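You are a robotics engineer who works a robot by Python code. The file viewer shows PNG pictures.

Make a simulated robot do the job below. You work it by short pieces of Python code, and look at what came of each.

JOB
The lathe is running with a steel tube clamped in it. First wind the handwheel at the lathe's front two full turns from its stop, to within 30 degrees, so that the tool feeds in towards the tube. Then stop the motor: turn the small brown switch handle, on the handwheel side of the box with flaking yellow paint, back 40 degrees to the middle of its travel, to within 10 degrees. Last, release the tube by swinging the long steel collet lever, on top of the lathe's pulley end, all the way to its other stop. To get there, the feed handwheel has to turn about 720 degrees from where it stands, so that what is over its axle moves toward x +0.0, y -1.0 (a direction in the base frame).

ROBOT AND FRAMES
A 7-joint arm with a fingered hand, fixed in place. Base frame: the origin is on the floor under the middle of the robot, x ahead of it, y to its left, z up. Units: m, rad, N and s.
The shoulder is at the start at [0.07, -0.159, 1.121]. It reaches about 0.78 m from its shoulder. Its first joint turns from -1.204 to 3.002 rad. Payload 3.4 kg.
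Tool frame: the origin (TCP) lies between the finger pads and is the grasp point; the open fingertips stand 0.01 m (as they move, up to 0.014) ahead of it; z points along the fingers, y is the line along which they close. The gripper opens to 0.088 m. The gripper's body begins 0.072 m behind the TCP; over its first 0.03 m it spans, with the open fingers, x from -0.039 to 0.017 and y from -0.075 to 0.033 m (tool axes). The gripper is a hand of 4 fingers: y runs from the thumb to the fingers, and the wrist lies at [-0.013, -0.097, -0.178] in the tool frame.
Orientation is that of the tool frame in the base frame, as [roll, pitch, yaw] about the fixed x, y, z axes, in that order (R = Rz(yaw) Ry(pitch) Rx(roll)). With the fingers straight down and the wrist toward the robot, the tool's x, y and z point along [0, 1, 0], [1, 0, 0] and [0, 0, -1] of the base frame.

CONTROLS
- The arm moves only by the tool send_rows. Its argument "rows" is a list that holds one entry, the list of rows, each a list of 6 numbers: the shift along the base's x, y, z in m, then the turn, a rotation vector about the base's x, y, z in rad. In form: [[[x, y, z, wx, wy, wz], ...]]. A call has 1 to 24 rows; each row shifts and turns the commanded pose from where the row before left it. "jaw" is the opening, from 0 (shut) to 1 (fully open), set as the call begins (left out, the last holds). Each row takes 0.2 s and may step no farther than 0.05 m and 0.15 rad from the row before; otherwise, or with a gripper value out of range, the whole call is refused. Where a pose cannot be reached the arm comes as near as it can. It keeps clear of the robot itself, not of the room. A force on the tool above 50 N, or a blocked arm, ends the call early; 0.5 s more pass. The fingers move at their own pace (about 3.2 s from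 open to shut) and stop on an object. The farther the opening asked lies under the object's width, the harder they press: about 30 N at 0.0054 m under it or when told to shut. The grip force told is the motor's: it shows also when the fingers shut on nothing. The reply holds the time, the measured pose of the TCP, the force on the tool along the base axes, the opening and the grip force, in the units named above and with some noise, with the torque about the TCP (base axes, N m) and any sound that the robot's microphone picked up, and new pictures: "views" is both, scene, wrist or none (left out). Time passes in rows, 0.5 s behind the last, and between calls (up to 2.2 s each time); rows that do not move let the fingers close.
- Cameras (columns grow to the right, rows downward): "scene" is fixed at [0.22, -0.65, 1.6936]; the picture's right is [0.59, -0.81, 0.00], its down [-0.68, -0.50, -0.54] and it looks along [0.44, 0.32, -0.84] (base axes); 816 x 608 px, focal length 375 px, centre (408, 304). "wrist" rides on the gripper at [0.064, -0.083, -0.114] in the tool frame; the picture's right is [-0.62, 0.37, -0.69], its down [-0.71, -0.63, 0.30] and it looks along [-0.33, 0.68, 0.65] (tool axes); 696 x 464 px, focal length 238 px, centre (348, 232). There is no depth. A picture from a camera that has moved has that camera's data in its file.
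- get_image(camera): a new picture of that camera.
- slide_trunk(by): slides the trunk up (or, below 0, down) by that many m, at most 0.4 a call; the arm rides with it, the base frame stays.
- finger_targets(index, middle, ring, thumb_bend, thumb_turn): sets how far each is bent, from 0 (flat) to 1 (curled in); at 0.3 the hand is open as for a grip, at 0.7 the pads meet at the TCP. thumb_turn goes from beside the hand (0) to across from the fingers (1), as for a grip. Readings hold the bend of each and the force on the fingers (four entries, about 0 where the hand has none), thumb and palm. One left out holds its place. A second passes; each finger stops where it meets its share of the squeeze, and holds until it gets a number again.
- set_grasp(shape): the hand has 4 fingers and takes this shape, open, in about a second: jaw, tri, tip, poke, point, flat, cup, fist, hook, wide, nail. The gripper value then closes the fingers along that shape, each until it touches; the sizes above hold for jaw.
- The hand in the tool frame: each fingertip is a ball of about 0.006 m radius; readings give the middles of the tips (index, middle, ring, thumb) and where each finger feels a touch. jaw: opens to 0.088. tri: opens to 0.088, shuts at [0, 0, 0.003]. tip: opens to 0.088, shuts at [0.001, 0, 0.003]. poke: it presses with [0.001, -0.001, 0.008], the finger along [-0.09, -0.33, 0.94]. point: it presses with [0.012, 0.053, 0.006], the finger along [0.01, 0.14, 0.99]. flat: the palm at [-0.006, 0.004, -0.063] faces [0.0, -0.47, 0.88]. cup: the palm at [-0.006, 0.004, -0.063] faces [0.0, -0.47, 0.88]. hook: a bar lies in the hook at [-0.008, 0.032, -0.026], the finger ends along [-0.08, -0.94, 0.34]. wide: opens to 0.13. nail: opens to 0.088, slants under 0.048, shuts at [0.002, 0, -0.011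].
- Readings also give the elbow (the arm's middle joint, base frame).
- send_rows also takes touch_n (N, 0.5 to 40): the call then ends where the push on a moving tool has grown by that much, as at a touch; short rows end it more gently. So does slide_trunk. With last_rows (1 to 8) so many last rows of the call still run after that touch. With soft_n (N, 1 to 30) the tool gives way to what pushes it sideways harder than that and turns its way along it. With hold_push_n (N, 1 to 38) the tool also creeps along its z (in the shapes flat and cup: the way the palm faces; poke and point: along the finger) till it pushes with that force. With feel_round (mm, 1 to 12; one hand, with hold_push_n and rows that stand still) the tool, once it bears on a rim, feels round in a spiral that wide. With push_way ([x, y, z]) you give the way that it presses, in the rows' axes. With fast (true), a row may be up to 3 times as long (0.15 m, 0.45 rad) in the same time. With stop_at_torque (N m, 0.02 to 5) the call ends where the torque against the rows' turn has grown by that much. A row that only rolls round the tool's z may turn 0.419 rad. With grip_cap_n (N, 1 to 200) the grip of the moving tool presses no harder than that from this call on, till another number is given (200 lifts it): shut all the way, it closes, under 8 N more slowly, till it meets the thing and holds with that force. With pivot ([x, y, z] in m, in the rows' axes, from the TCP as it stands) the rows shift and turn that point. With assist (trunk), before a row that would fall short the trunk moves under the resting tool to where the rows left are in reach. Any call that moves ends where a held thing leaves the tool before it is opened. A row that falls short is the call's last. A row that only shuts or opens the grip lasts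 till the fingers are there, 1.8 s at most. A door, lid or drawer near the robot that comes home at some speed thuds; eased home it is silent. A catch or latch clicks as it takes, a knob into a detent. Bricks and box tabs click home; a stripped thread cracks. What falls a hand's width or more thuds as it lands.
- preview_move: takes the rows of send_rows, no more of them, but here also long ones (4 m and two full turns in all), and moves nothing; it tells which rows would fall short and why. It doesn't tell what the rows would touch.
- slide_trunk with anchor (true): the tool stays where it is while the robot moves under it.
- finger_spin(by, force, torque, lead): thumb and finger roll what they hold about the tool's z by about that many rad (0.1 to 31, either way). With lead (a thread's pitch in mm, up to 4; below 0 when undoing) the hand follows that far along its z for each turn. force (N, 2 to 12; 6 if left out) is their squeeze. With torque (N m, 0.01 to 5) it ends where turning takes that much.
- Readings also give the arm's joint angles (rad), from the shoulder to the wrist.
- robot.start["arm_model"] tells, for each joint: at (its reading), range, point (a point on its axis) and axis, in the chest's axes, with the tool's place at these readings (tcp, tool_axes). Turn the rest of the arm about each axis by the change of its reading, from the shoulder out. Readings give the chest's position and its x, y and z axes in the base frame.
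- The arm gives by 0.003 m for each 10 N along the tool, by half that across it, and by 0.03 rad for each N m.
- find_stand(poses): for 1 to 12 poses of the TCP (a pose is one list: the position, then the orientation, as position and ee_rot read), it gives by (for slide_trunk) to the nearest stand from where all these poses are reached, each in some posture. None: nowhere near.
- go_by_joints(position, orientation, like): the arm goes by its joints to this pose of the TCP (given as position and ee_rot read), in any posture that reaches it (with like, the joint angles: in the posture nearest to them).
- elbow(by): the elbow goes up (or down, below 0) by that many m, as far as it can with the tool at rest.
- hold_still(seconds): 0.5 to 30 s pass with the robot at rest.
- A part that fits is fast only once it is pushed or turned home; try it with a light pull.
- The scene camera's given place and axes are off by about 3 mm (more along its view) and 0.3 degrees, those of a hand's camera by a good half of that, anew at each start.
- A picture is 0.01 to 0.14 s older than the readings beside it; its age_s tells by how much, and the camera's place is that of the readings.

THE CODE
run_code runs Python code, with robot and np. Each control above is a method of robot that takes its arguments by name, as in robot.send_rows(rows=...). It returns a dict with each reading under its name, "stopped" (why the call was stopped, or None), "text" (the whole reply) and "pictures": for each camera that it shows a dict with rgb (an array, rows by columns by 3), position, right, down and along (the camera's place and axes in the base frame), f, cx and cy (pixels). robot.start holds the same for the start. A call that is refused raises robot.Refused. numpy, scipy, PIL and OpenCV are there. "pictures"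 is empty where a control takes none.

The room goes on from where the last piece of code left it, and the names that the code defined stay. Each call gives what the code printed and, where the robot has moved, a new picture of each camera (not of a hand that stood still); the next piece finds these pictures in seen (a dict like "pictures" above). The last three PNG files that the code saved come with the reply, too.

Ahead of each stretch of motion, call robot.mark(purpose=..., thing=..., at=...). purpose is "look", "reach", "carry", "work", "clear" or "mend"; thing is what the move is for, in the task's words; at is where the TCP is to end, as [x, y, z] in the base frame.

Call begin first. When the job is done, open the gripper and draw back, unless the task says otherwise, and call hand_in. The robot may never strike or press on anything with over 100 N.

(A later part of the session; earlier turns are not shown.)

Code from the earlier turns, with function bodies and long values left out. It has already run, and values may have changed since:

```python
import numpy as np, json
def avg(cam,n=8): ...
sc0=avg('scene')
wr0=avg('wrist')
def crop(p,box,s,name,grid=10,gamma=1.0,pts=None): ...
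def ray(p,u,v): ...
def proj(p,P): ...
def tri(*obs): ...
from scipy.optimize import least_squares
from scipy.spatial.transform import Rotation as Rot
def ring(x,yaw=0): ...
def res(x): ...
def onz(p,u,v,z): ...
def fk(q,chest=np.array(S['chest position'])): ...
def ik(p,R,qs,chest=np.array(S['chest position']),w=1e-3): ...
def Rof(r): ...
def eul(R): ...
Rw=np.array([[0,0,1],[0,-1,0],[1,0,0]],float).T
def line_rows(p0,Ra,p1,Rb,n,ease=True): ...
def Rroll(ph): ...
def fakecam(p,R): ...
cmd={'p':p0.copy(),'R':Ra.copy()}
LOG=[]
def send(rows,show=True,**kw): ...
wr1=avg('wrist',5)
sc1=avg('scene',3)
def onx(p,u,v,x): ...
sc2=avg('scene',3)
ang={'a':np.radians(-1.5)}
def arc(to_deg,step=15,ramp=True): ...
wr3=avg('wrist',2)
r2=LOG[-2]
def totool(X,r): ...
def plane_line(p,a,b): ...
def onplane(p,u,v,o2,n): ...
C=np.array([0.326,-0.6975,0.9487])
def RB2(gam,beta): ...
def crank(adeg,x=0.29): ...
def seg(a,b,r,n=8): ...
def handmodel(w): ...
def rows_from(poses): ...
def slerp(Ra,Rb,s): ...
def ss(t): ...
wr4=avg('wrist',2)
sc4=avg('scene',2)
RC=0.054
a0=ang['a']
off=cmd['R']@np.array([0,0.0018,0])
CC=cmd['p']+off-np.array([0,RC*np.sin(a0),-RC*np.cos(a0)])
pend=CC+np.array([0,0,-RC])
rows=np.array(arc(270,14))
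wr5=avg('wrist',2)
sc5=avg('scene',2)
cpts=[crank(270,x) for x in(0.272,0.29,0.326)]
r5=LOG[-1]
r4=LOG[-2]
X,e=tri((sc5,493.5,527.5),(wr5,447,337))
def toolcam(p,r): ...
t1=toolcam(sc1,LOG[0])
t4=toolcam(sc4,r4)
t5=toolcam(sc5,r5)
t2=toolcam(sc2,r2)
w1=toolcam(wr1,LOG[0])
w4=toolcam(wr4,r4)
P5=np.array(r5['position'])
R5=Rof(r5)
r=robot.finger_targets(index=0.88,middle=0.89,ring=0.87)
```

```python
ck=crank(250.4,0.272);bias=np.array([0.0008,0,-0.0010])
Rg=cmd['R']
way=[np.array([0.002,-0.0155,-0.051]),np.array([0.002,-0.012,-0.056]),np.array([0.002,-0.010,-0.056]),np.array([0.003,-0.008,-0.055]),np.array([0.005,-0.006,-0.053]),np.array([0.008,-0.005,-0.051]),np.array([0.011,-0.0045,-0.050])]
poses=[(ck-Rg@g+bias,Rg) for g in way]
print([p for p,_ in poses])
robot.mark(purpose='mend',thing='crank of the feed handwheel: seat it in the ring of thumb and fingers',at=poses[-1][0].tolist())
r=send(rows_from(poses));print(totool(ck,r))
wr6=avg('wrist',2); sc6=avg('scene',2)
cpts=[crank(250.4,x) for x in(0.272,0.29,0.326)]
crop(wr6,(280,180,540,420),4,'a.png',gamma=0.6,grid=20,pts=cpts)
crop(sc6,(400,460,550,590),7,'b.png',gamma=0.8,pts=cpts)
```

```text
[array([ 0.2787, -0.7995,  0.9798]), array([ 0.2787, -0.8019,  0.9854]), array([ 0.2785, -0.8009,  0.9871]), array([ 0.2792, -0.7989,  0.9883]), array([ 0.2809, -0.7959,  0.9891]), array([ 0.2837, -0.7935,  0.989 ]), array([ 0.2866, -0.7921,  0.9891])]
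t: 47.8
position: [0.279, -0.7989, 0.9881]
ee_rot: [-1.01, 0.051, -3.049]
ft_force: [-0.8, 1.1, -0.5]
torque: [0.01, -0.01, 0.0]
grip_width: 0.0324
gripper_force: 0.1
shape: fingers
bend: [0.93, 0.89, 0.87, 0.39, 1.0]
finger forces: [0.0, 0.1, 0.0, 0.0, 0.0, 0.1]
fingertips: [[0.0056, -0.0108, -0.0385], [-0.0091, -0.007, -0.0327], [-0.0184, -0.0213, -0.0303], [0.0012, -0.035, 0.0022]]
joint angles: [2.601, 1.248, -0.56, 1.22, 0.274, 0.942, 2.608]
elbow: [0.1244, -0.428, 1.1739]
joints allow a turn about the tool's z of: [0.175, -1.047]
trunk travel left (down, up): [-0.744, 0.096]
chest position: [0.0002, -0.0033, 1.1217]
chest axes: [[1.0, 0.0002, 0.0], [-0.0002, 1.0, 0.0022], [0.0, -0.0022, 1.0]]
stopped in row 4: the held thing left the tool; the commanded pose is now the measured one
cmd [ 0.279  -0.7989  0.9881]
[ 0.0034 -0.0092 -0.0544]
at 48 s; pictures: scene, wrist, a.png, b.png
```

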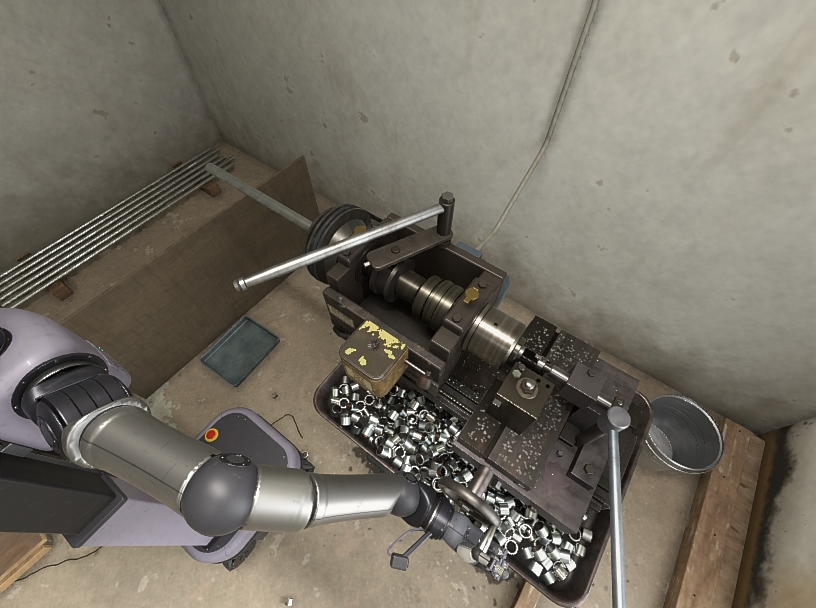

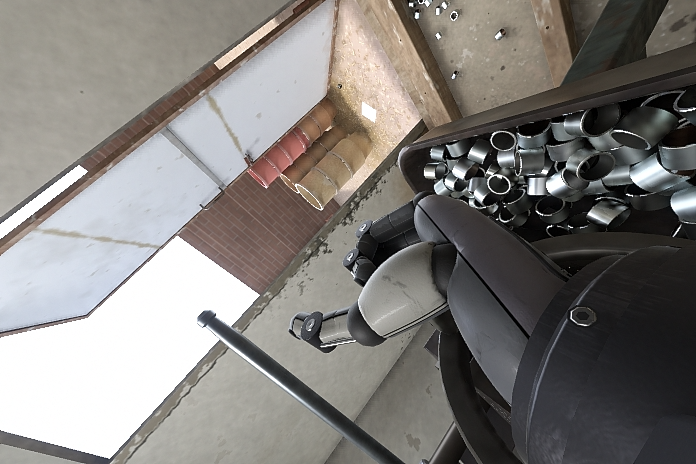

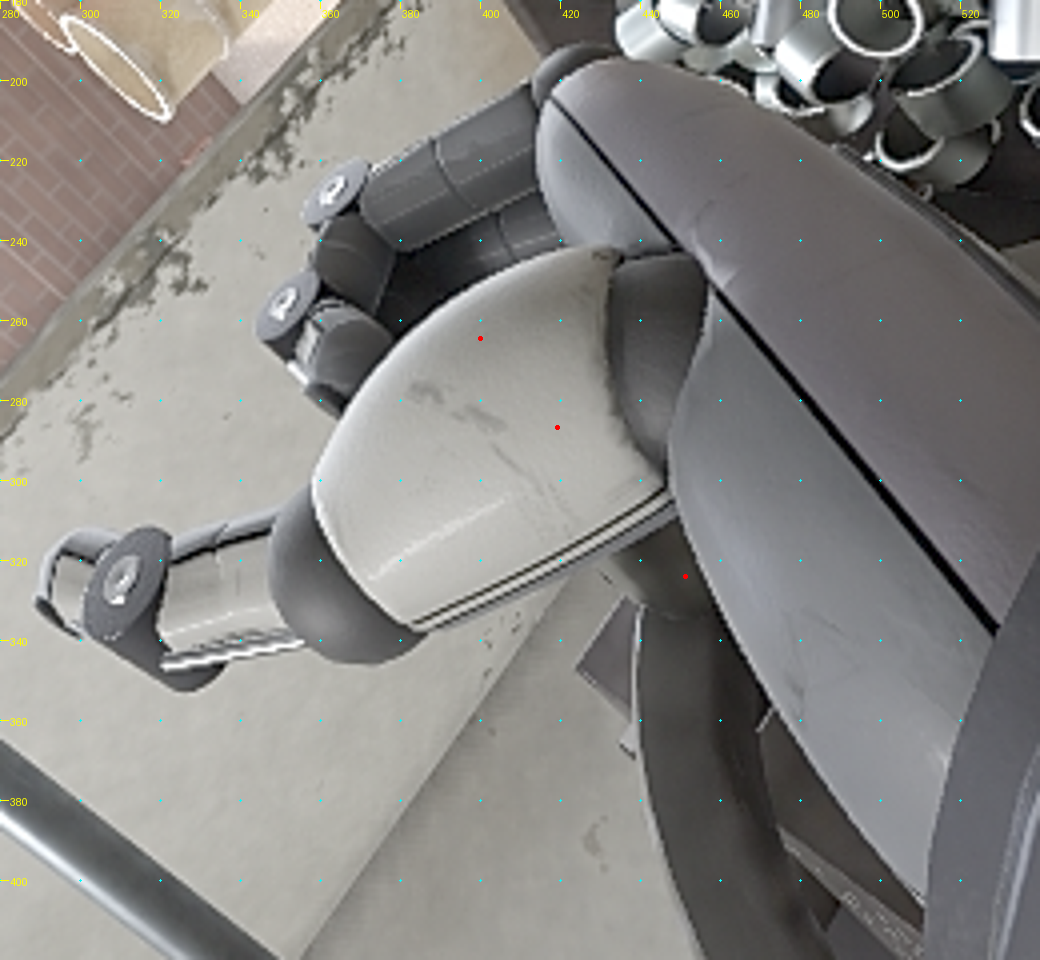

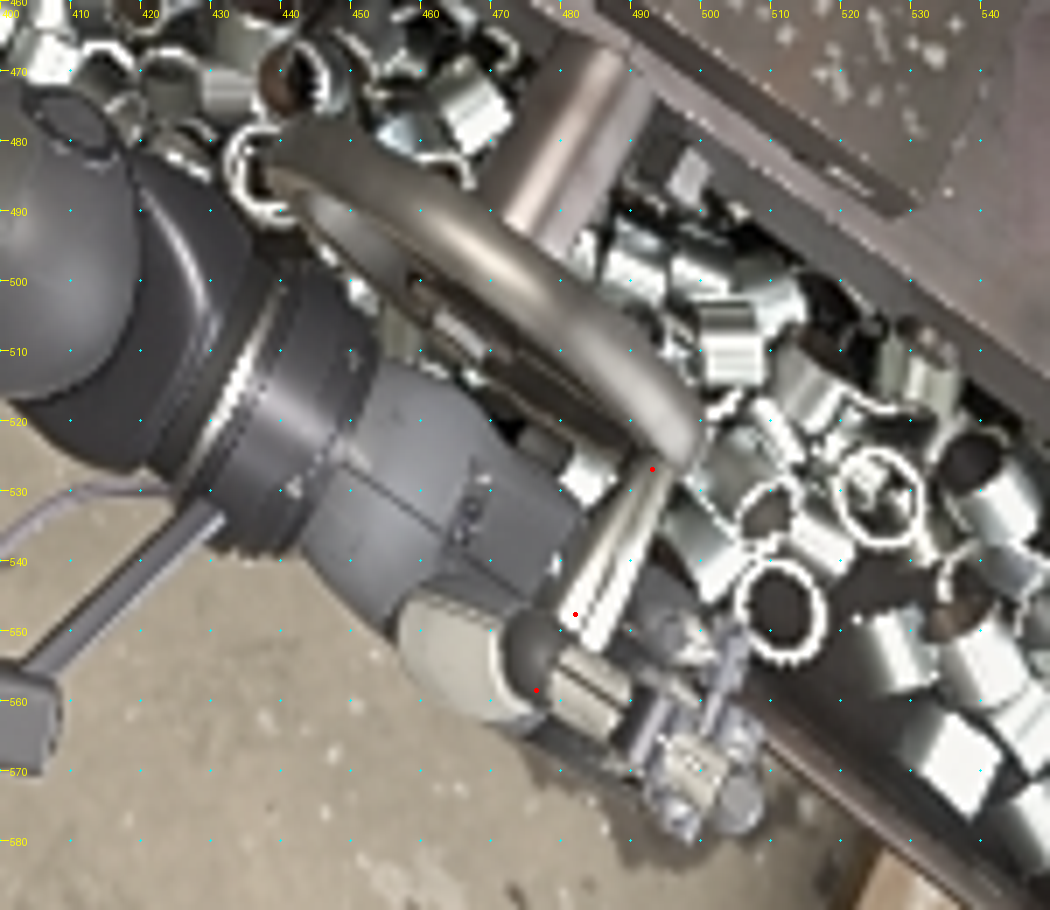

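```python
r=robot.finger_targets(thumb_bend=0.62);LOG.append(r);print(r['bend'],r['fingertips'],r['finger forces'],r['ft_force'])
Q=np.array([0.011,-0.003,-0.0505]);RH=0.0545
def hp(a):
    a=np.radians(a);return np.array([0.272,C[1]+RH*np.sin(a),C[2]-RH*np.cos(a)])-Rg@Q
poses=[(0.5*(cmd['p']+hp(251)),Rg),(hp(252),Rg),(hp(258),Rg)]+[(hp(a),Rg) for a in np.linspace(268,450,14)]
robot.mark(purpose='work',thing='feed handwheel, on to two full turns',at=hp(728).tolist())
r=send(rows_from(poses))
wr6=avg('wrist',2); sc6=avg('scene',2)
cpts=[crank(440,x) for x in(0.272,0.29,0.326)]
crop(wr6,(280,180,540,420),4,'a.png',gamma=0.6,grid=20,pts=cpts)
crop(sc6,(370,450,520,580),7,'b.png',gamma=0.8,pts=cpts)
```

```text
[0.88, 0.89, 0.87, 0.42, 1.0] [[0.0043, -0.0135, -0.0276], [-0.0083, -0.0116, -0.0304], [-0.0199, -0.0141, -0.0312], [-0.0016, -0.0137, 0.0034]] [0.1, 0.0, 0.0, 0.0, 2.3, 0.1] [0.0, 0.7, 1.1]
t: 55.4
position: [0.2862, -0.6849, 0.9738]
ee_rot: [-1.009, 0.051, -3.05]
ft_force: [0.9, 1.3, -2.7]
torque: [-0.04, 0.02, -0.02]
grip_width: 0.0161
gripper_force: 1.5
shape: fingers
bend: [0.87, 0.89, 0.89, 0.41, 1.0]
finger forces: [0.1, 0.0, 1.4, 0.0, 0.0, 2.0]
fingertips: [[0.0047, -0.0125, -0.0279], [-0.0087, -0.0116, -0.0319], [-0.02, -0.0158, -0.0334], [-0.0017, -0.0129, 0.0026]]
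touch: [-, -, [-0.0246, 0.0148, -0.0524], -]
joint angles: [2.681, 1.093, -0.637, 1.719, 0.333, 1.314, 2.724]
elbow: [0.143, -0.4135, 1.2108]
joints allow a turn about the tool's z of: [0.175, -2.094]
trunk travel left (down, up): [-0.744, 0.096]
chest position: [0.0008, -0.0022, 1.1215]
chest axes: [[1.0, 0.0001, -0.0003], [0.0, 1.0, 0.0024], [0.0003, -0.0024, 1.0]]
cmd [ 0.2857 -0.6863  0.9735]
at 56 s; pictures: scene, wrist, a.png, b.png
```

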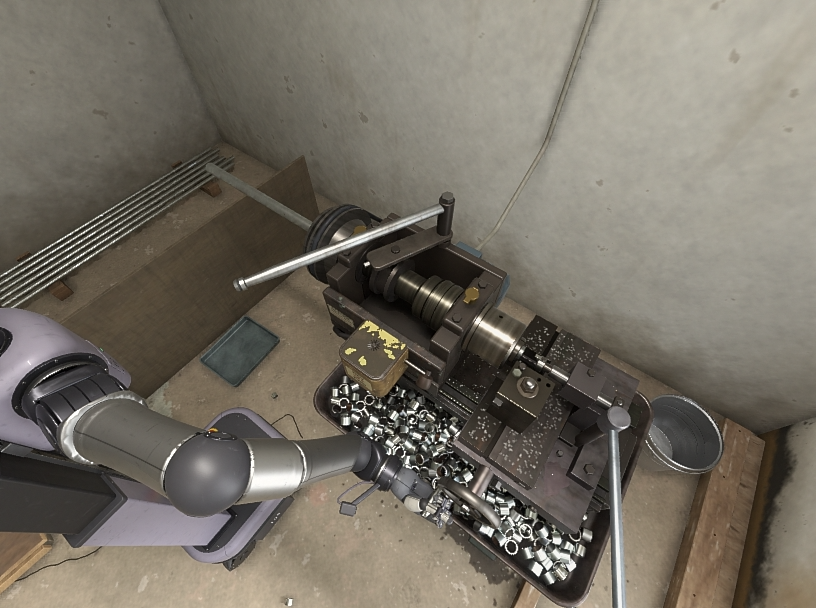

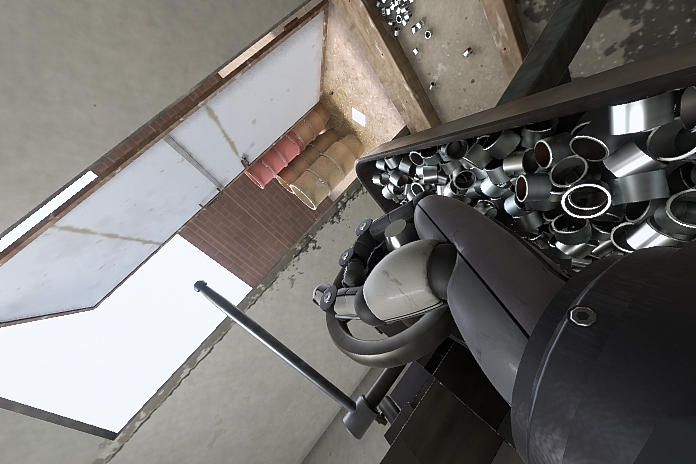

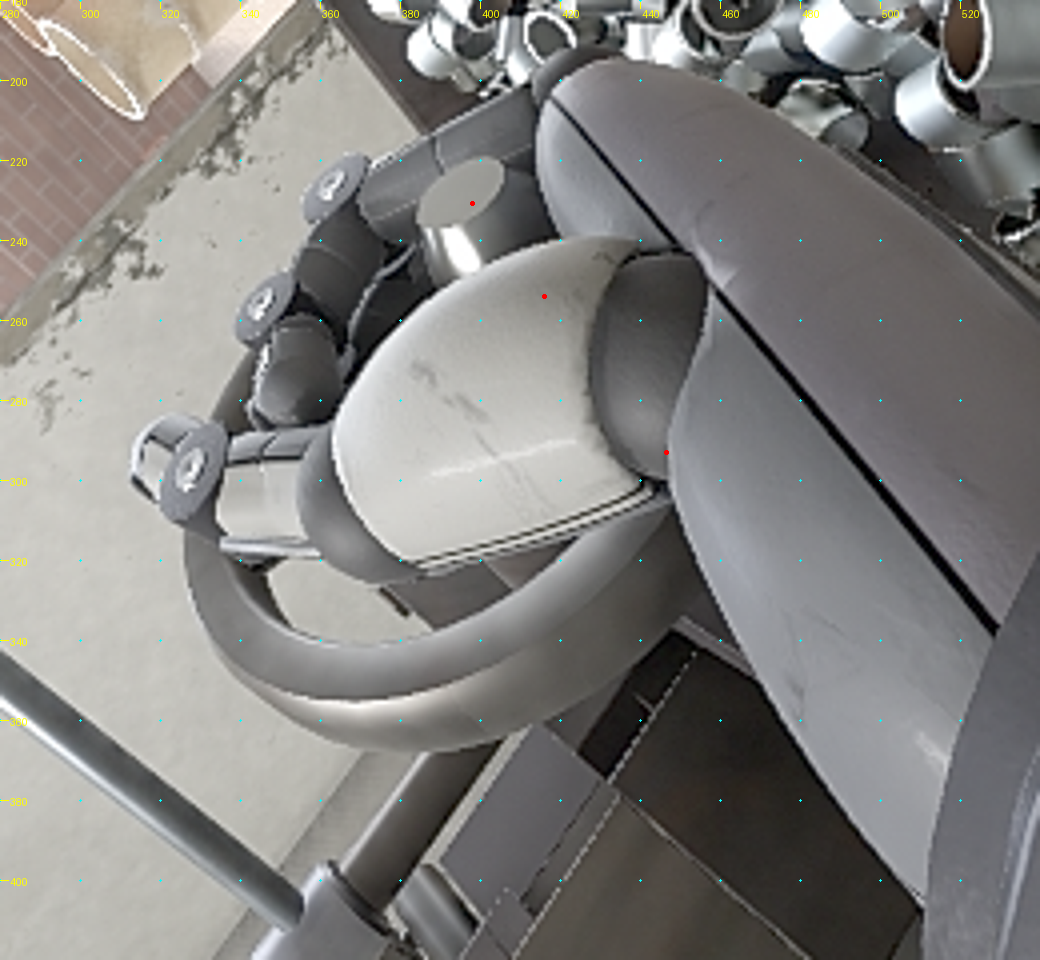

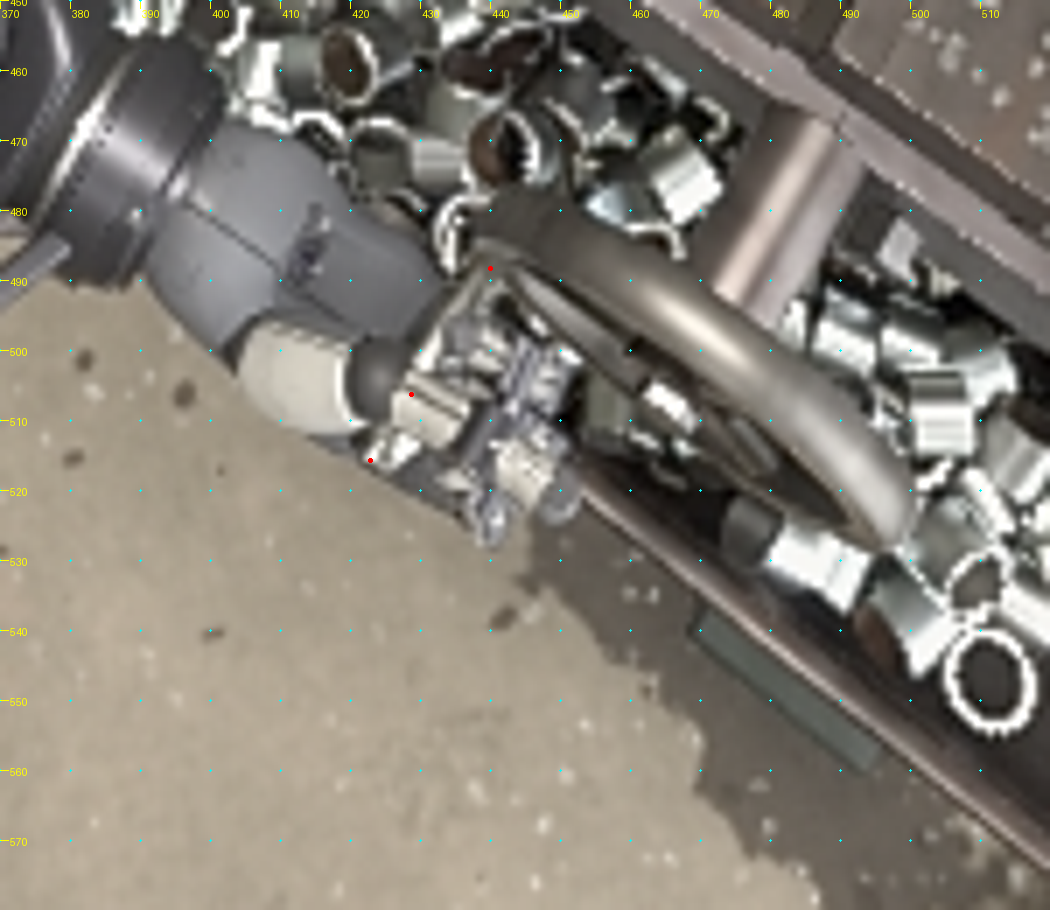

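```python
poses=[(hp(a),Rg) for a in np.r_[458,np.linspace(470,722,20),728]]
robot.mark(purpose='work',thing='feed handwheel, on to two full turns',at=hp(728).tolist())
r=send(rows_from(poses))
wr6=avg('wrist',2); sc6=avg('scene',2)
cpts=[crank(718.5,x) for x in(0.272,0.29,0.326)]
crop(wr6,(280,180,540,420),4,'a.png',gamma=0.6,grid=20,pts=cpts)
crop(sc6,(390,450,540,580),7,'b.png',gamma=0.8,pts=cpts)
```

```text
t: 57.6
position: [0.2851, -0.7049, 1.0148]
ee_rot: [-1.008, 0.053, -3.052]
ft_force: [-0.1, 0.4, -1.4]
torque: [-0.09, -0.01, -0.04]
grip_width: 0.0161
gripper_force: 1.4
shape: fingers
bend: [0.87, 0.89, 0.89, 0.41, 1.0]
finger forces: [0.0, 0.1, 0.0, 0.1, 0.0, 2.3]
fingertips: [[0.0047, -0.0125, -0.0279], [-0.0087, -0.0116, -0.0319], [-0.0203, -0.0156, -0.0336], [-0.0017, -0.0129, 0.0026]]
joint angles: [2.775, 0.99, -0.74, 1.71, 0.384, 1.203, 2.714]
elbow: [0.1404, -0.4055, 1.2418]
joints allow a turn about the tool's z of: [0.175, -2.443]
trunk travel left (down, up): [-0.744, 0.096]
chest position: [0.0008, -0.0021, 1.1215]
chest axes: [[1.0, 0.0, -0.0003], [0.0, 1.0, 0.0022], [0.0003, -0.0022, 1.0]]
stopped in row 5: the held thing left the tool; the commanded pose is now the measured one
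cmd [ 0.2851 -0.7049  1.0148]
at 58 s; pictures: scene, wrist, a.png, b.png
```

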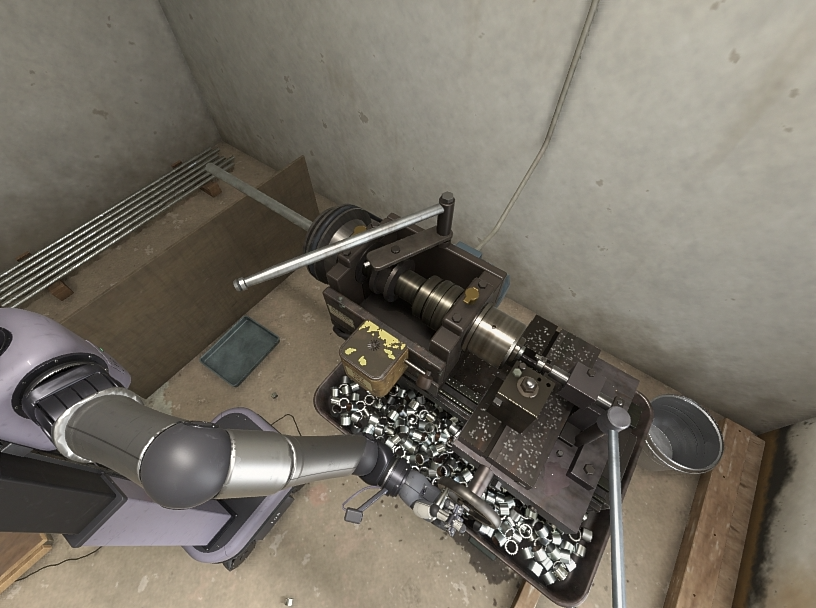

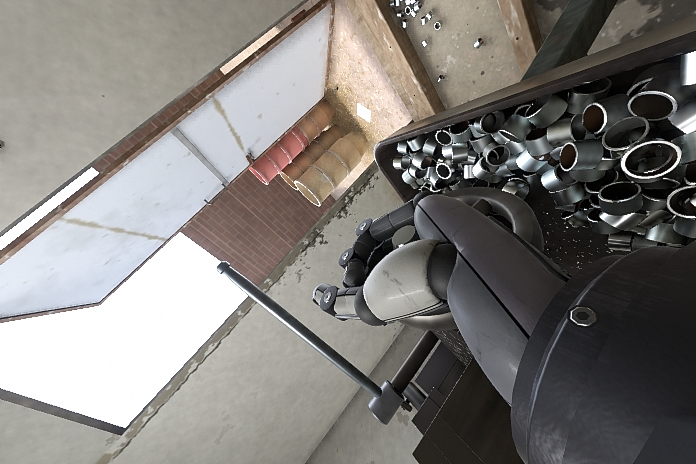

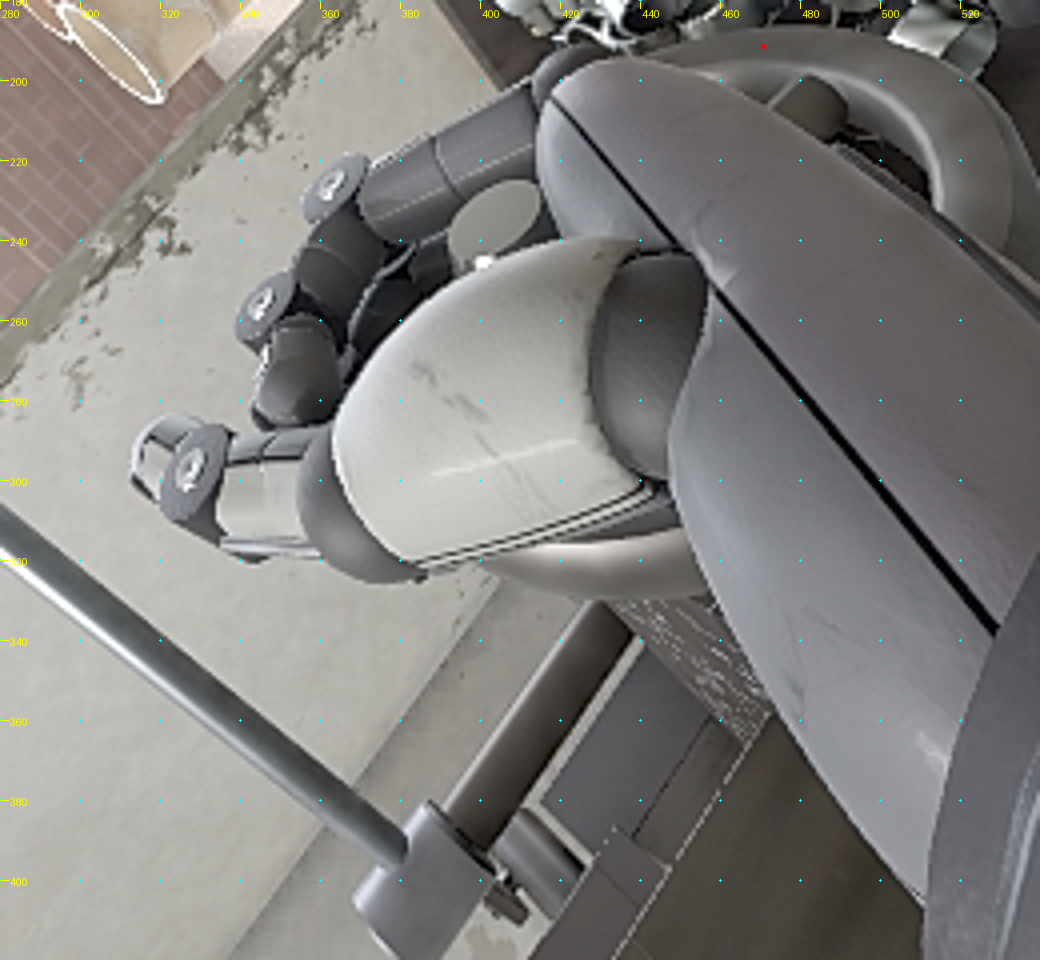

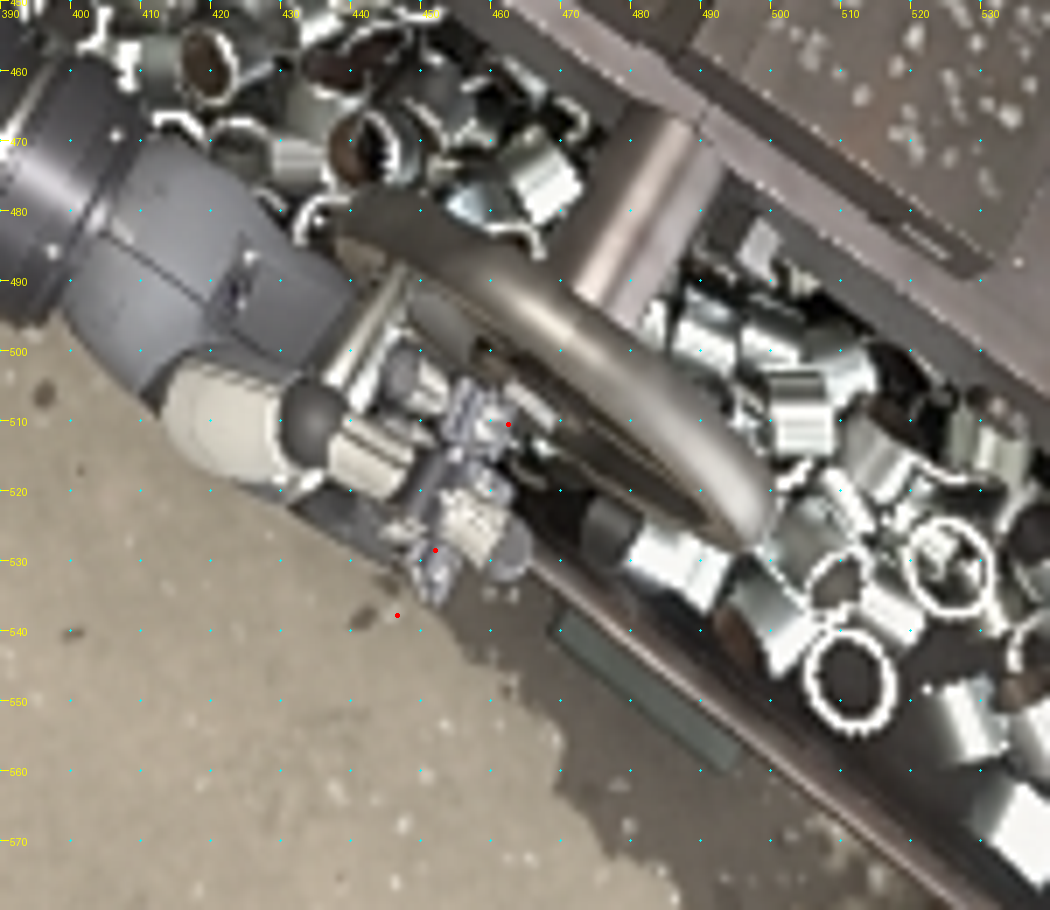

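```python
def hand_angle(lo):
    q=cmd['p']+Rg@Q;a=np.degrees(np.arctan2(q[1]-C[1],-(q[2]-C[2])))
    return lo+(a-lo)%360
a=hand_angle(450);print(a)
A=np.r_[np.linspace(a+9,722,int(np.ceil((722-a-9)/13.5))+1),728]
r=send(rows_from([(hp(x),Rg) for x in A]))
print(hand_angle(450))
wr6=avg('wrist',2); sc6=avg('scene',2)
crop(wr6,(280,180,540,420),4,'a.png',gamma=0.6,grid=20,pts=cpts)
crop(sc6,(390,450,540,580),7,'b.png',gamma=0.8,pts=cpts)
```

```text
498.9816452166539
t: 64.3
position: [0.2857, -0.7339, 0.9214]
ee_rot: [-1.01, 0.05, -3.053]
ft_force: [0.7, -2.5, -1.8]
torque: [-0.13, 0.0, -0.07]
grip_width: 0.016
gripper_force: 1.7
shape: fingers
bend: [0.87, 0.9, 0.88, 0.42, 1.0]
finger forces: [0.1, 0.1, 4.4, 0.0, 0.1, 0.2]
fingertips: [[0.0047, -0.0125, -0.0279], [-0.0087, -0.0116, -0.0319], [-0.0214, -0.0149, -0.0312], [-0.0017, -0.0129, 0.0026]]
touch: [-, -, [-0.0227, 0.008, -0.0321], -]
joint angles: [2.419, 1.377, -0.295, 1.393, 0.157, 1.22, 2.606]
elbow: [0.1221, -0.4345, 1.1374]
joints allow a turn about the tool's z of: [0.349, -1.222]
trunk travel left (down, up): [-0.744, 0.096]
chest position: [0.0004, -0.0038, 1.1215]
chest axes: [[1.0, 0.0, -0.0002], [0.0, 1.0, 0.0033], [0.0002, -0.0033, 1.0]]
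cmd [ 0.2857 -0.7333  0.9195]
728.0
at 65 s; pictures: scene, wrist, a.png, b.png
```

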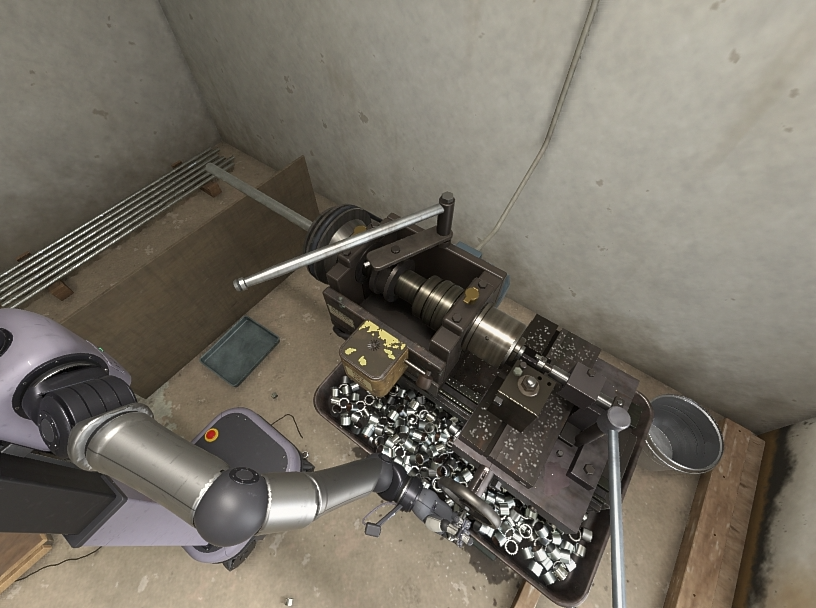

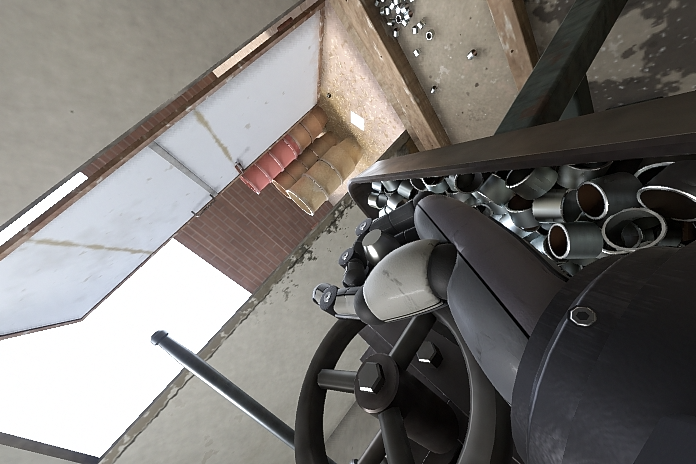

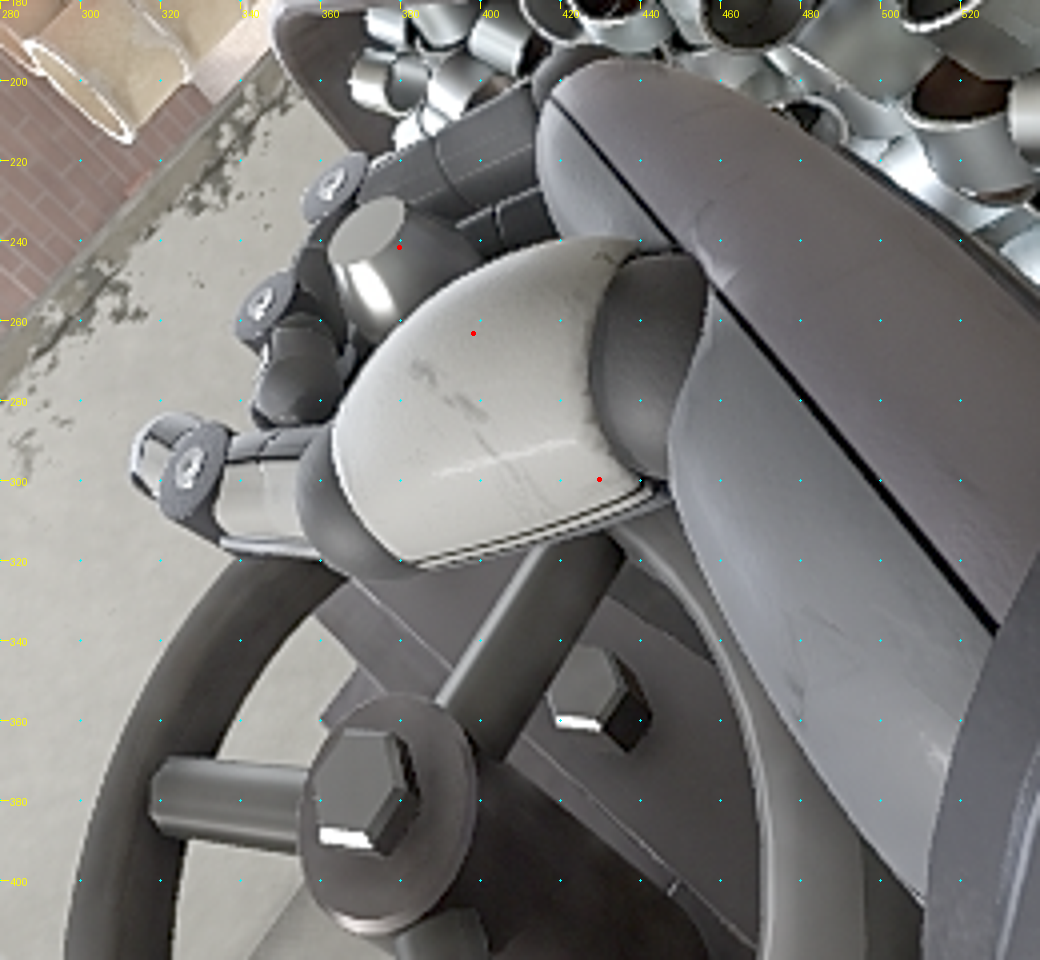

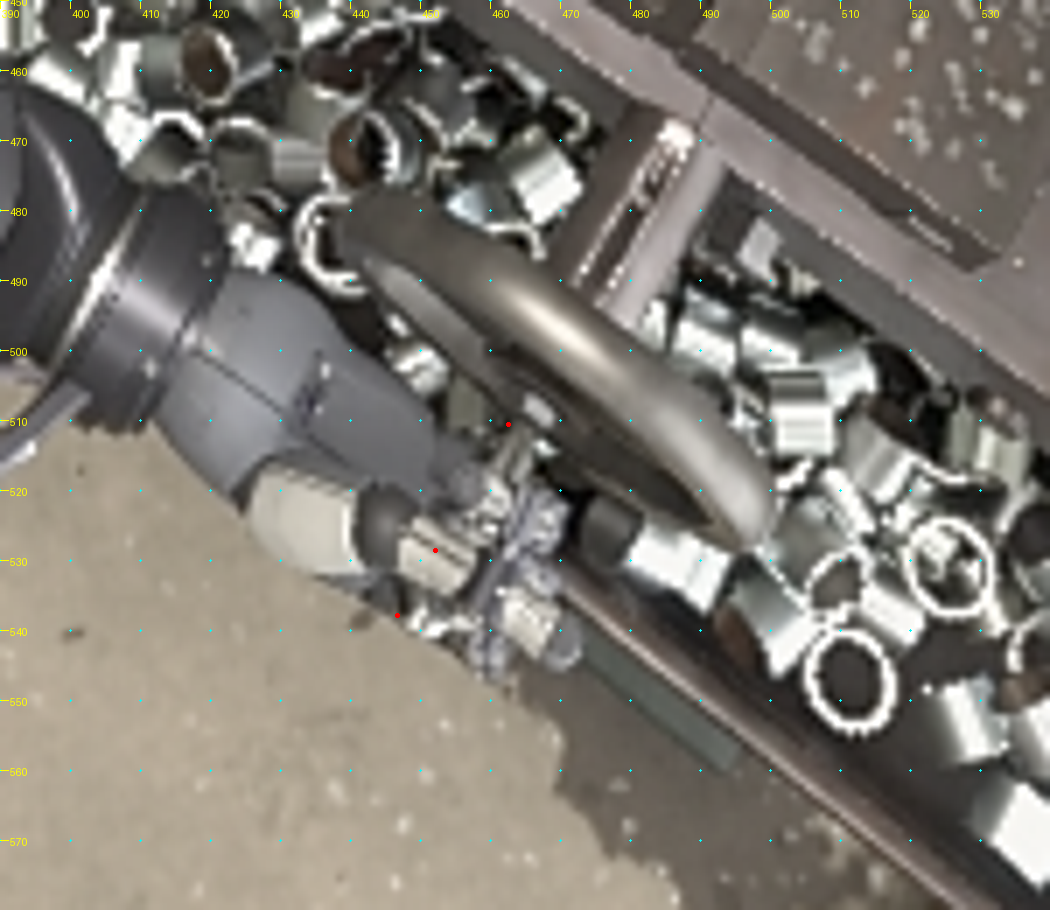

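```python
X=onx(wr6,372,237.5,0.272);print('crank',X,np.degrees(np.arctan2(X[1]-C[1],-(X[2]-C[2]))),totool(X,r));CKEND=X
face=[(0,384),(10,379.5),(20,376.5),(28,375.7),(34,377.5),(37.5,383),(36.5,390),(30,398.5),(20,406.5),(10,413),(0,418)]
sil3=[(0,362),(10,361.5),(20,363.5),(30,368.5),(38,374),(40,380)]
sils=[(416.3,382),(418.5,377.5),(420.5,375),(432,379),(432.5,381),(430,386),(427,389.3),(424,389.7),(420,388),(417,385)]
sil0=[(298,288.5),(300,285),(303.5,283),(311.5,289),(309,292.5),(305,296),(301,294),(298.5,291)]
def sdf_ray(p,u,v,E,d,L,rr,rho=0.002):
    o,w=ray(p,u,v);t0=(E-o)@w;P=o+np.outer(t0+np.linspace(-0.04,0.04,400),w)-(E-d*L/2)
    ax=P@d;ra=np.linalg.norm(P-np.outer(ax,d),axis=1);qx=ra-rr+rho;qy=abs(ax)-L/2+rho
    return np.min(np.hypot(np.maximum(qx,0),np.maximum(qy,0))+np.minimum(np.maximum(qx,qy),0)-rho)
def res(x):
    E=x[:3];d=np.array([-np.sin(x[3]),0,-np.cos(x[3])]);o=[]
    for u,v in face: o.append(2*(np.linalg.norm(onplane(wr3,u,v,E,d)-E)-x[6]))
    for p,c,w,off in((wr3,sil3,1,(0,0)),(sc0,sils,1,(-.2,.7)),(wr0,sil0,.7,(.3,-.6))):
        for u,v in c:o.append(w*sdf_ray(p,u+off[0],v+off[1],E,d,x[4],x[5]))
    return np.array(o)*1000
f=least_squares(res,[0.435,-0.521,1.02,0.7,0.022,0.012,0.01]);print(f.x,np.degrees(f.x[3]),f.fun.round(1))
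o,n=plane_line(sc0,(405.3,360.7),(424.5,374));print('shaft',onplane(wr0,297.5,273.2,o,n),onplane(wr0,307.8,283,o,n))
print('hub',tri((sc0,428.3,373.3),(wr0,310.3,283.8)))
print('box corners',tri((sc0,320+240/4,290+352/4),(wr0,200+415/5,210+400/5)),tri((sc0,320+352/4,290+228/4),(wr0,200+519/5,210+265/5)),tri((sc0,320+82/4,290+258/4),(wr0,200+243/5,210+245/5)))
```

```text
crank [ 0.272  -0.7076  0.8936] -10.359004129364092 [ 0.0127  0.0084 -0.0377]
[ 0.4365 -0.5218  1.0215  0.8614  0.0212  0.0127  0.0114] 49.35344939627986 [ 0.  -0.1  0.1  0.2 -0.2 -0.5  0.1 -0.1 -0.6  0.1  1.   0.  -0.3 -0.2
  0.5  0.5  0.  -0.4  0.  -1.  -0.3  0.2  0.6 -0.7 -0.1  0.1 -0.4 -0.2
  1.1 -0.4  0.5  0.2  0.2  0.6  0.6]
shaft [ 0.4566 -0.4827  1.0342] [ 0.4557 -0.5173  1.0359]
hub (array([ 0.4575, -0.5213,  1.0412]), [array([-0.3,  0.9]), array([ 0.3, -0.7])])
box corners (array([ 0.3887, -0.464 ,  1.0703]), [array([-0.5,  1.3]), array([ 0.5, -1.1])]) (array([ 0.467 , -0.4678,  1.0703]), [array([-0.3,  1. ]), array([ 0.3, -0.8])]) (array([ 0.3865, -0.3742,  1.0662]), [array([ 0.3, -0.9]), array([-0.5,  0.9])])
at 65 s; pictures: none, as the robot has not moved
```

```python
PV=np.array([0.456,-0.5218,1.036]);th0=np.radians(50)
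def dvec(th): return np.array([-np.sin(th),0,-np.cos(th)])
Rs=Rot.from_rotvec([0,-np.radians(24),0]).as_matrix()@Rot.from_rotvec([0,0,np.radians(9)]).as_matrix()@Rw
pg=PV+0.016*dvec(th0)-Rs@np.array([-0.0015,0,0.003])
ppre=pg-Rs[:,2]*0.05
def boxd(P,lo,hi):
    q=np.maximum(np.array(lo)-P,P-np.array(hi));return np.linalg.norm(np.maximum(q,0),axis=1)+np.minimum(q.max(1),0)
def segd(P,a,b):
    a=np.array(a);b=np.array(b);t=np.clip((P-a)@(b-a)/((b-a)@(b-a)),0,1);return np.linalg.norm(P-a-np.outer(t,b-a),axis=1)
def clear(p,R,w):
    Hp,Hr=handmodel(w);P=p+Hp@R.T
    wheel=np.hypot(np.maximum(np.hypot(P[:,1]-C[1],P[:,2]-C[2])-0.0625,0),np.maximum(abs(P[:,0]-0.333)-0.013,0))
    d=dict(wheel=wheel,crank=segd(P,[0.278,-0.702,0.895],[0.326,-0.702,0.895])-0.0095,box=boxd(P,[0.385,-0.468,0.98],[0.47,-0.368,1.076]),head=boxd(P,[0.47,-0.54,0.8],[0.72,-0.25,1.06]),tray=boxd(P,[0.30,-0.95,0.6],[0.8,-0.2,0.80]),lever=segd(P,[0.335,-0.218,1.203],[0.70,-0.388,1.203])-0.011)
    return {k:round(float((v-Hr).min()),3) for k,v in d.items()}
def bez(Ps,t):
    Ps=[np.array(p,float) for p in Ps]
    while len(Ps)>1: Ps=[a+(b-a)*t for a,b in zip(Ps[:-1],Ps[1:])]
    return Ps[0]
pc=hp(718)+np.array([0,0,0.0005])
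poses=[(pc+[-0.001,0,0],Rg),(pc+[-0.010,0,0],Rg),(pc+[-0.024,0,0],Rg),(pc+[-0.040,0,0],Rg),(pc+[-0.054,0.001,0.001],Rg)]
ctrl=[poses[-1][0],pc+[-0.10,0.03,0.03],[0.25,-0.54,0.96],ppre]
N=19
for i in range(1,N+1):
    t=i/N;s=0.55*t+0.45*ss(t)
    poses.append((bez(ctrl,s),slerp(Rg,Rs,0.6*min(t/0.9,1)+0.4*ss(t/0.9))))
q=np.array(r['joint angles'])
for i,(p,R) in enumerate(poses):
    q,e=ik(p,R,q,w=3e-3)
    print(i,p,clear(p,R,min(0.046,0.005*(i+1))),q.round(2))
rows=rows_from(poses);print(max(np.linalg.norm(w[:3]) for w in rows),max(np.linalg.norm(w[3:]) for w in rows))
print('grasp',pg,clear(pg,Rs,0.042))
Rt=Rot.from_rotvec([0,np.radians(40),0]).as_matrix();print('end',clear(PV+Rt@(pg-PV),Rt@Rs,0.042))
print(robot.preview_move(rows=[rows])['text'])
```

```text
0 [ 0.2847 -0.7427  0.9195] {'wheel': 0.004, 'crank': 0.004, 'box': 0.106, 'head': 0.149, 'tray': 0.055, 'lever': 0.381} [ 2.37  1.41 -0.21  1.34  0.13  1.18  2.58]
1 [ 0.2757 -0.7427  0.9195] {'wheel': 0.011, 'crank': 0.005, 'box': 0.113, 'head': 0.158, 'tray': 0.055, 'lever': 0.383} [ 2.41  1.37 -0.33  1.36  0.16  1.18  2.64]
2 [ 0.2617 -0.7427  0.9195] {'wheel': 0.024, 'crank': 0.006, 'box': 0.124, 'head': 0.172, 'tray': 0.056, 'lever': 0.388} [ 2.45  1.33 -0.45  1.4   0.18  1.18  2.73]
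3 [ 0.2457 -0.7427  0.9195] {'wheel': 0.039, 'crank': 0.007, 'box': 0.136, 'head': 0.188, 'tray': 0.061, 'lever': 0.393} [ 2.48  1.29 -0.56  1.44  0.19  1.17  2.81]
4 [ 0.2317 -0.7417  0.9205] {'wheel': 0.053, 'crank': 0.013, 'box': 0.147, 'head': 0.202, 'tray': 0.068, 'lever': 0.396} [ 2.5   1.25 -0.64  1.47  0.2   1.17  2.88]
5 [ 0.2276 -0.7385  0.9233] {'wheel': 0.06, 'crank': 0.018, 'box': 0.156, 'head': 0.211, 'tray': 0.072, 'lever': 0.401} [ 2.48  1.25 -0.66  1.49  0.16  1.22  2.89]
6 [ 0.2235 -0.7334  0.9265] {'wheel': 0.066, 'crank': 0.025, 'box': 0.167, 'head': 0.219, 'tray': 0.077, 'lever': 0.406} [ 2.45  1.25 -0.67  1.5   0.12  1.27  2.89]
7 [ 0.22   -0.7262  0.93  ] {'wheel': 0.07, 'crank': 0.03, 'box': 0.178, 'head': 0.228, 'tray': 0.082, 'lever': 0.411} [ 2.42  1.25 -0.69  1.53  0.07  1.34  2.88]
8 [ 0.2177 -0.7166  0.9338] {'wheel': 0.073, 'crank': 0.031, 'box': 0.189, 'head': 0.236, 'tray': 0.088, 'lever': 0.416} [ 2.39  1.25 -0.69  1.55  0.02  1.42  2.86]
9 [ 0.2171 -0.7046  0.9377] {'wheel': 0.075, 'crank': 0.03, 'box': 0.199, 'head': 0.243, 'tray': 0.093, 'lever': 0.42} [ 2.35  1.26 -0.69  1.57 -0.02  1.5   2.83]
10 [ 0.2184 -0.6903  0.9417] {'wheel': 0.074, 'crank': 0.029, 'box': 0.206, 'head': 0.249, 'tray': 0.097, 'lever': 0.423} [ 2.32  1.26 -0.69  1.6  -0.07  1.58  2.79]
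11 [ 0.2219 -0.6741  0.9459] {'wheel': 0.071, 'crank': 0.029, 'box': 0.207, 'head': 0.253, 'tray': 0.101, 'lever': 0.424} [ 2.28  1.25 -0.68  1.63 -0.12  1.67  2.74]
12 [ 0.228  -0.6565  0.9501] {'wheel': 0.066, 'crank': 0.033, 'box': 0.206, 'head': 0.25, 'tray': 0.103, 'lever': 0.425} [ 2.23  1.24 -0.67  1.66 -0.16  1.75  2.67]
13 [ 0.2366 -0.6381  0.9546] {'wheel': 0.058, 'crank': 0.042, 'box': 0.197, 'head': 0.236, 'tray': 0.104, 'lever': 0.423} [ 2.19  1.23 -0.65  1.69 -0.2   1.83  2.6 ]
14 [ 0.2476 -0.6195  0.9592] {'wheel': 0.048, 'crank': 0.054, 'box': 0.177, 'head': 0.22, 'tray': 0.104, 'lever': 0.416} [ 2.15  1.2  -0.64  1.72 -0.24  1.9   2.52]
15 [ 0.2609 -0.6015  0.9641] {'wheel': 0.037, 'crank': 0.066, 'box': 0.156, 'head': 0.203, 'tray': 0.104, 'lever': 0.4} [ 2.11  1.16 -0.63  1.75 -0.27  1.95  2.44]
16 [ 0.2761 -0.5848  0.9691] {'wheel': 0.031, 'crank': 0.077, 'box': 0.133, 'head': 0.183, 'tray': 0.105, 'lever': 0.384} [ 2.08  1.11 -0.63  1.78 -0.28  1.99  2.37]
17 [ 0.293  -0.57    0.9745] {'wheel': 0.033, 'crank': 0.091, 'box': 0.111, 'head': 0.163, 'tray': 0.102, 'lever': 0.365} [ 2.11  1.08 -0.64  1.8  -0.35  2.01  2.26]
18 [ 0.3109 -0.5574  0.9799] {'wheel': 0.037, 'crank': 0.104, 'box': 0.089, 'head': 0.143, 'tray': 0.1, 'lever': 0.348} [ 2.12  1.04 -0.65  1.82 -0.39  2.01  2.17]
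19 [ 0.3293 -0.5473  0.9855] {'wheel': 0.041, 'crank': 0.113, 'box': 0.069, 'head': 0.123, 'tray': 0.098, 'lever': 0.332} [ 2.11  0.98 -0.66  1.83 -0.39  2.    2.12]
20 [ 0.3477 -0.5398  0.9911] {'wheel': 0.048, 'crank': 0.119, 'box': 0.051, 'head': 0.103, 'tray': 0.098, 'lever': 0.318} [ 2.11  0.92 -0.66  1.83 -0.39  1.98  2.08]
21 [ 0.3653 -0.5346  0.9965] {'wheel': 0.053, 'crank': 0.123, 'box': 0.037, 'head': 0.085, 'tray': 0.1, 'lever': 0.307} [ 2.11  0.87 -0.67  1.83 -0.39  1.95  2.05]
22 [ 0.3814 -0.5316  1.0014] {'wheel': 0.059, 'crank': 0.128, 'box': 0.028, 'head': 0.069, 'tray': 0.098, 'lever': 0.296} [ 2.12  0.84 -0.65  1.82 -0.37  1.92  2.03]
23 [ 0.3953 -0.5301  1.0058] {'wheel': 0.061, 'crank': 0.133, 'box': 0.021, 'head': 0.055, 'tray': 0.096, 'lever': 0.288} [ 2.13  0.82 -0.64  1.82 -0.36  1.89  2.02]
0.023189734275124167 0.11161894145047425
grasp [ 0.4404 -0.5223  1.0259] {'wheel': 0.084, 'crank': 0.16, 'box': 0.011, 'head': 0.01, 'tray': 0.099, 'lever': 0.255}
end {'wheel': 0.092, 'crank': 0.182, 'box': 0.011, 'head': 0.019, 'tray': 0.208, 'lever': 0.193}
every row is in reach
fingertips at the last pose, as now bent (base frame): [[0.366, -0.523, 0.998], [0.368, -0.524, 0.985], [0.372, -0.521, 0.974], [0.397, -0.517, 1.005]]
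at 67 s; pictures: scene, wrist
```

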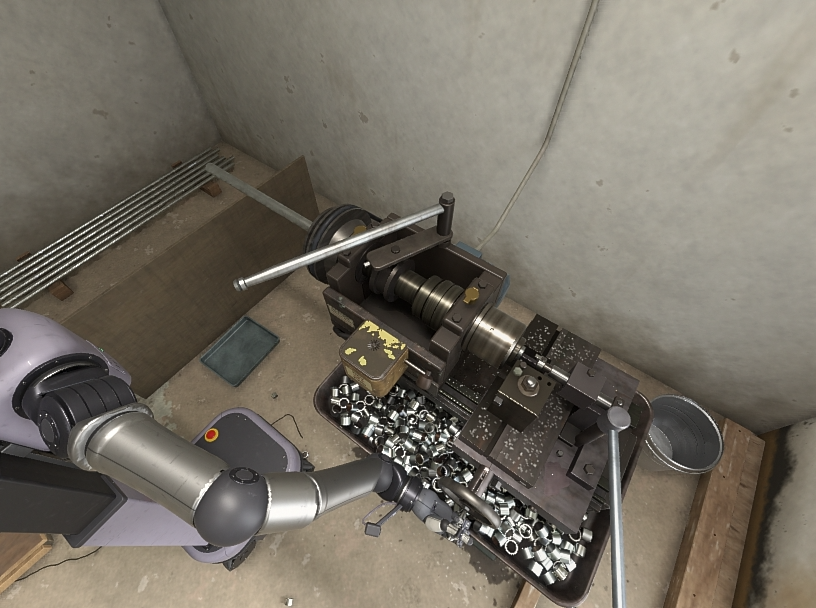

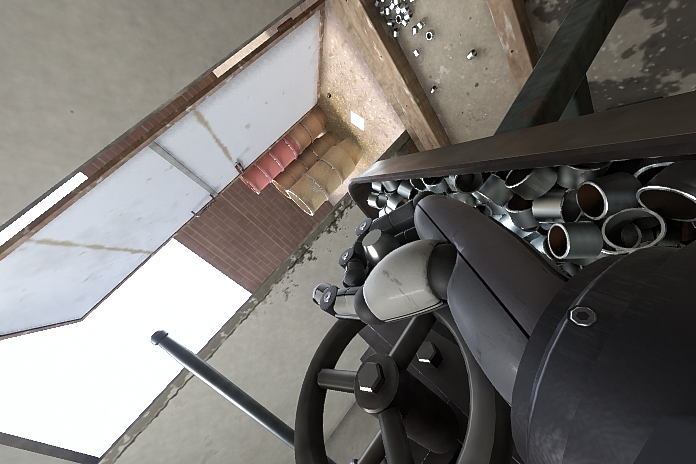

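```python
robot.mark(purpose='clear',thing='crank of the feed handwheel',at=poses[4][0].tolist())
r=send(rows_from(poses[:5]),jaw=0.48)
wr7=avg('wrist',2); sc7=avg('scene',3)
crop(wr7,(280,200,540,440),4,'a.png',gamma=0.6,grid=20,pts=cpts)
crop(sc7,(425,455,515,550),11,'b.png',gamma=0.8,pts=cpts)
```

```text
t: 68.7
position: [0.2309, -0.7414, 0.9206]
ee_rot: [-1.011, 0.051, -3.048]
ft_force: [-0.2, 0.2, -0.3]
torque: [-0.01, 0.0, 0.01]
grip_width: 0.0419
gripper_force: 0.1
shape: jaw
bend: [0.51, 0.51, 0.5, 0.53, 1.0]
finger forces: [0.0, 0.0, 0.0, 0.0, 0.0, 0.0]
fingertips: [[0.0048, 0.0272, 0.0041], [-0.0083, 0.0275, 0.0028], [-0.022, 0.0275, 0.0005], [0.0005, -0.0286, 0.0024]]
joint angles: [2.527, 1.251, -0.67, 1.484, 0.19, 1.18, 2.878]
elbow: [0.1312, -0.4285, 1.167]
joints allow a turn about the tool's z of: [0.175, -1.396]
trunk travel left (down, up): [-0.744, 0.096]
chest position: [-0.0004, -0.0027, 1.1214]
chest axes: [[1.0, 0.0, 0.0001], [0.0, 1.0, 0.0022], [-0.0001, -0.0022, 1.0]]
cmd [ 0.2317 -0.7417  0.9205]
at 69 s; pictures: scene, wrist, a.png, b.png
```

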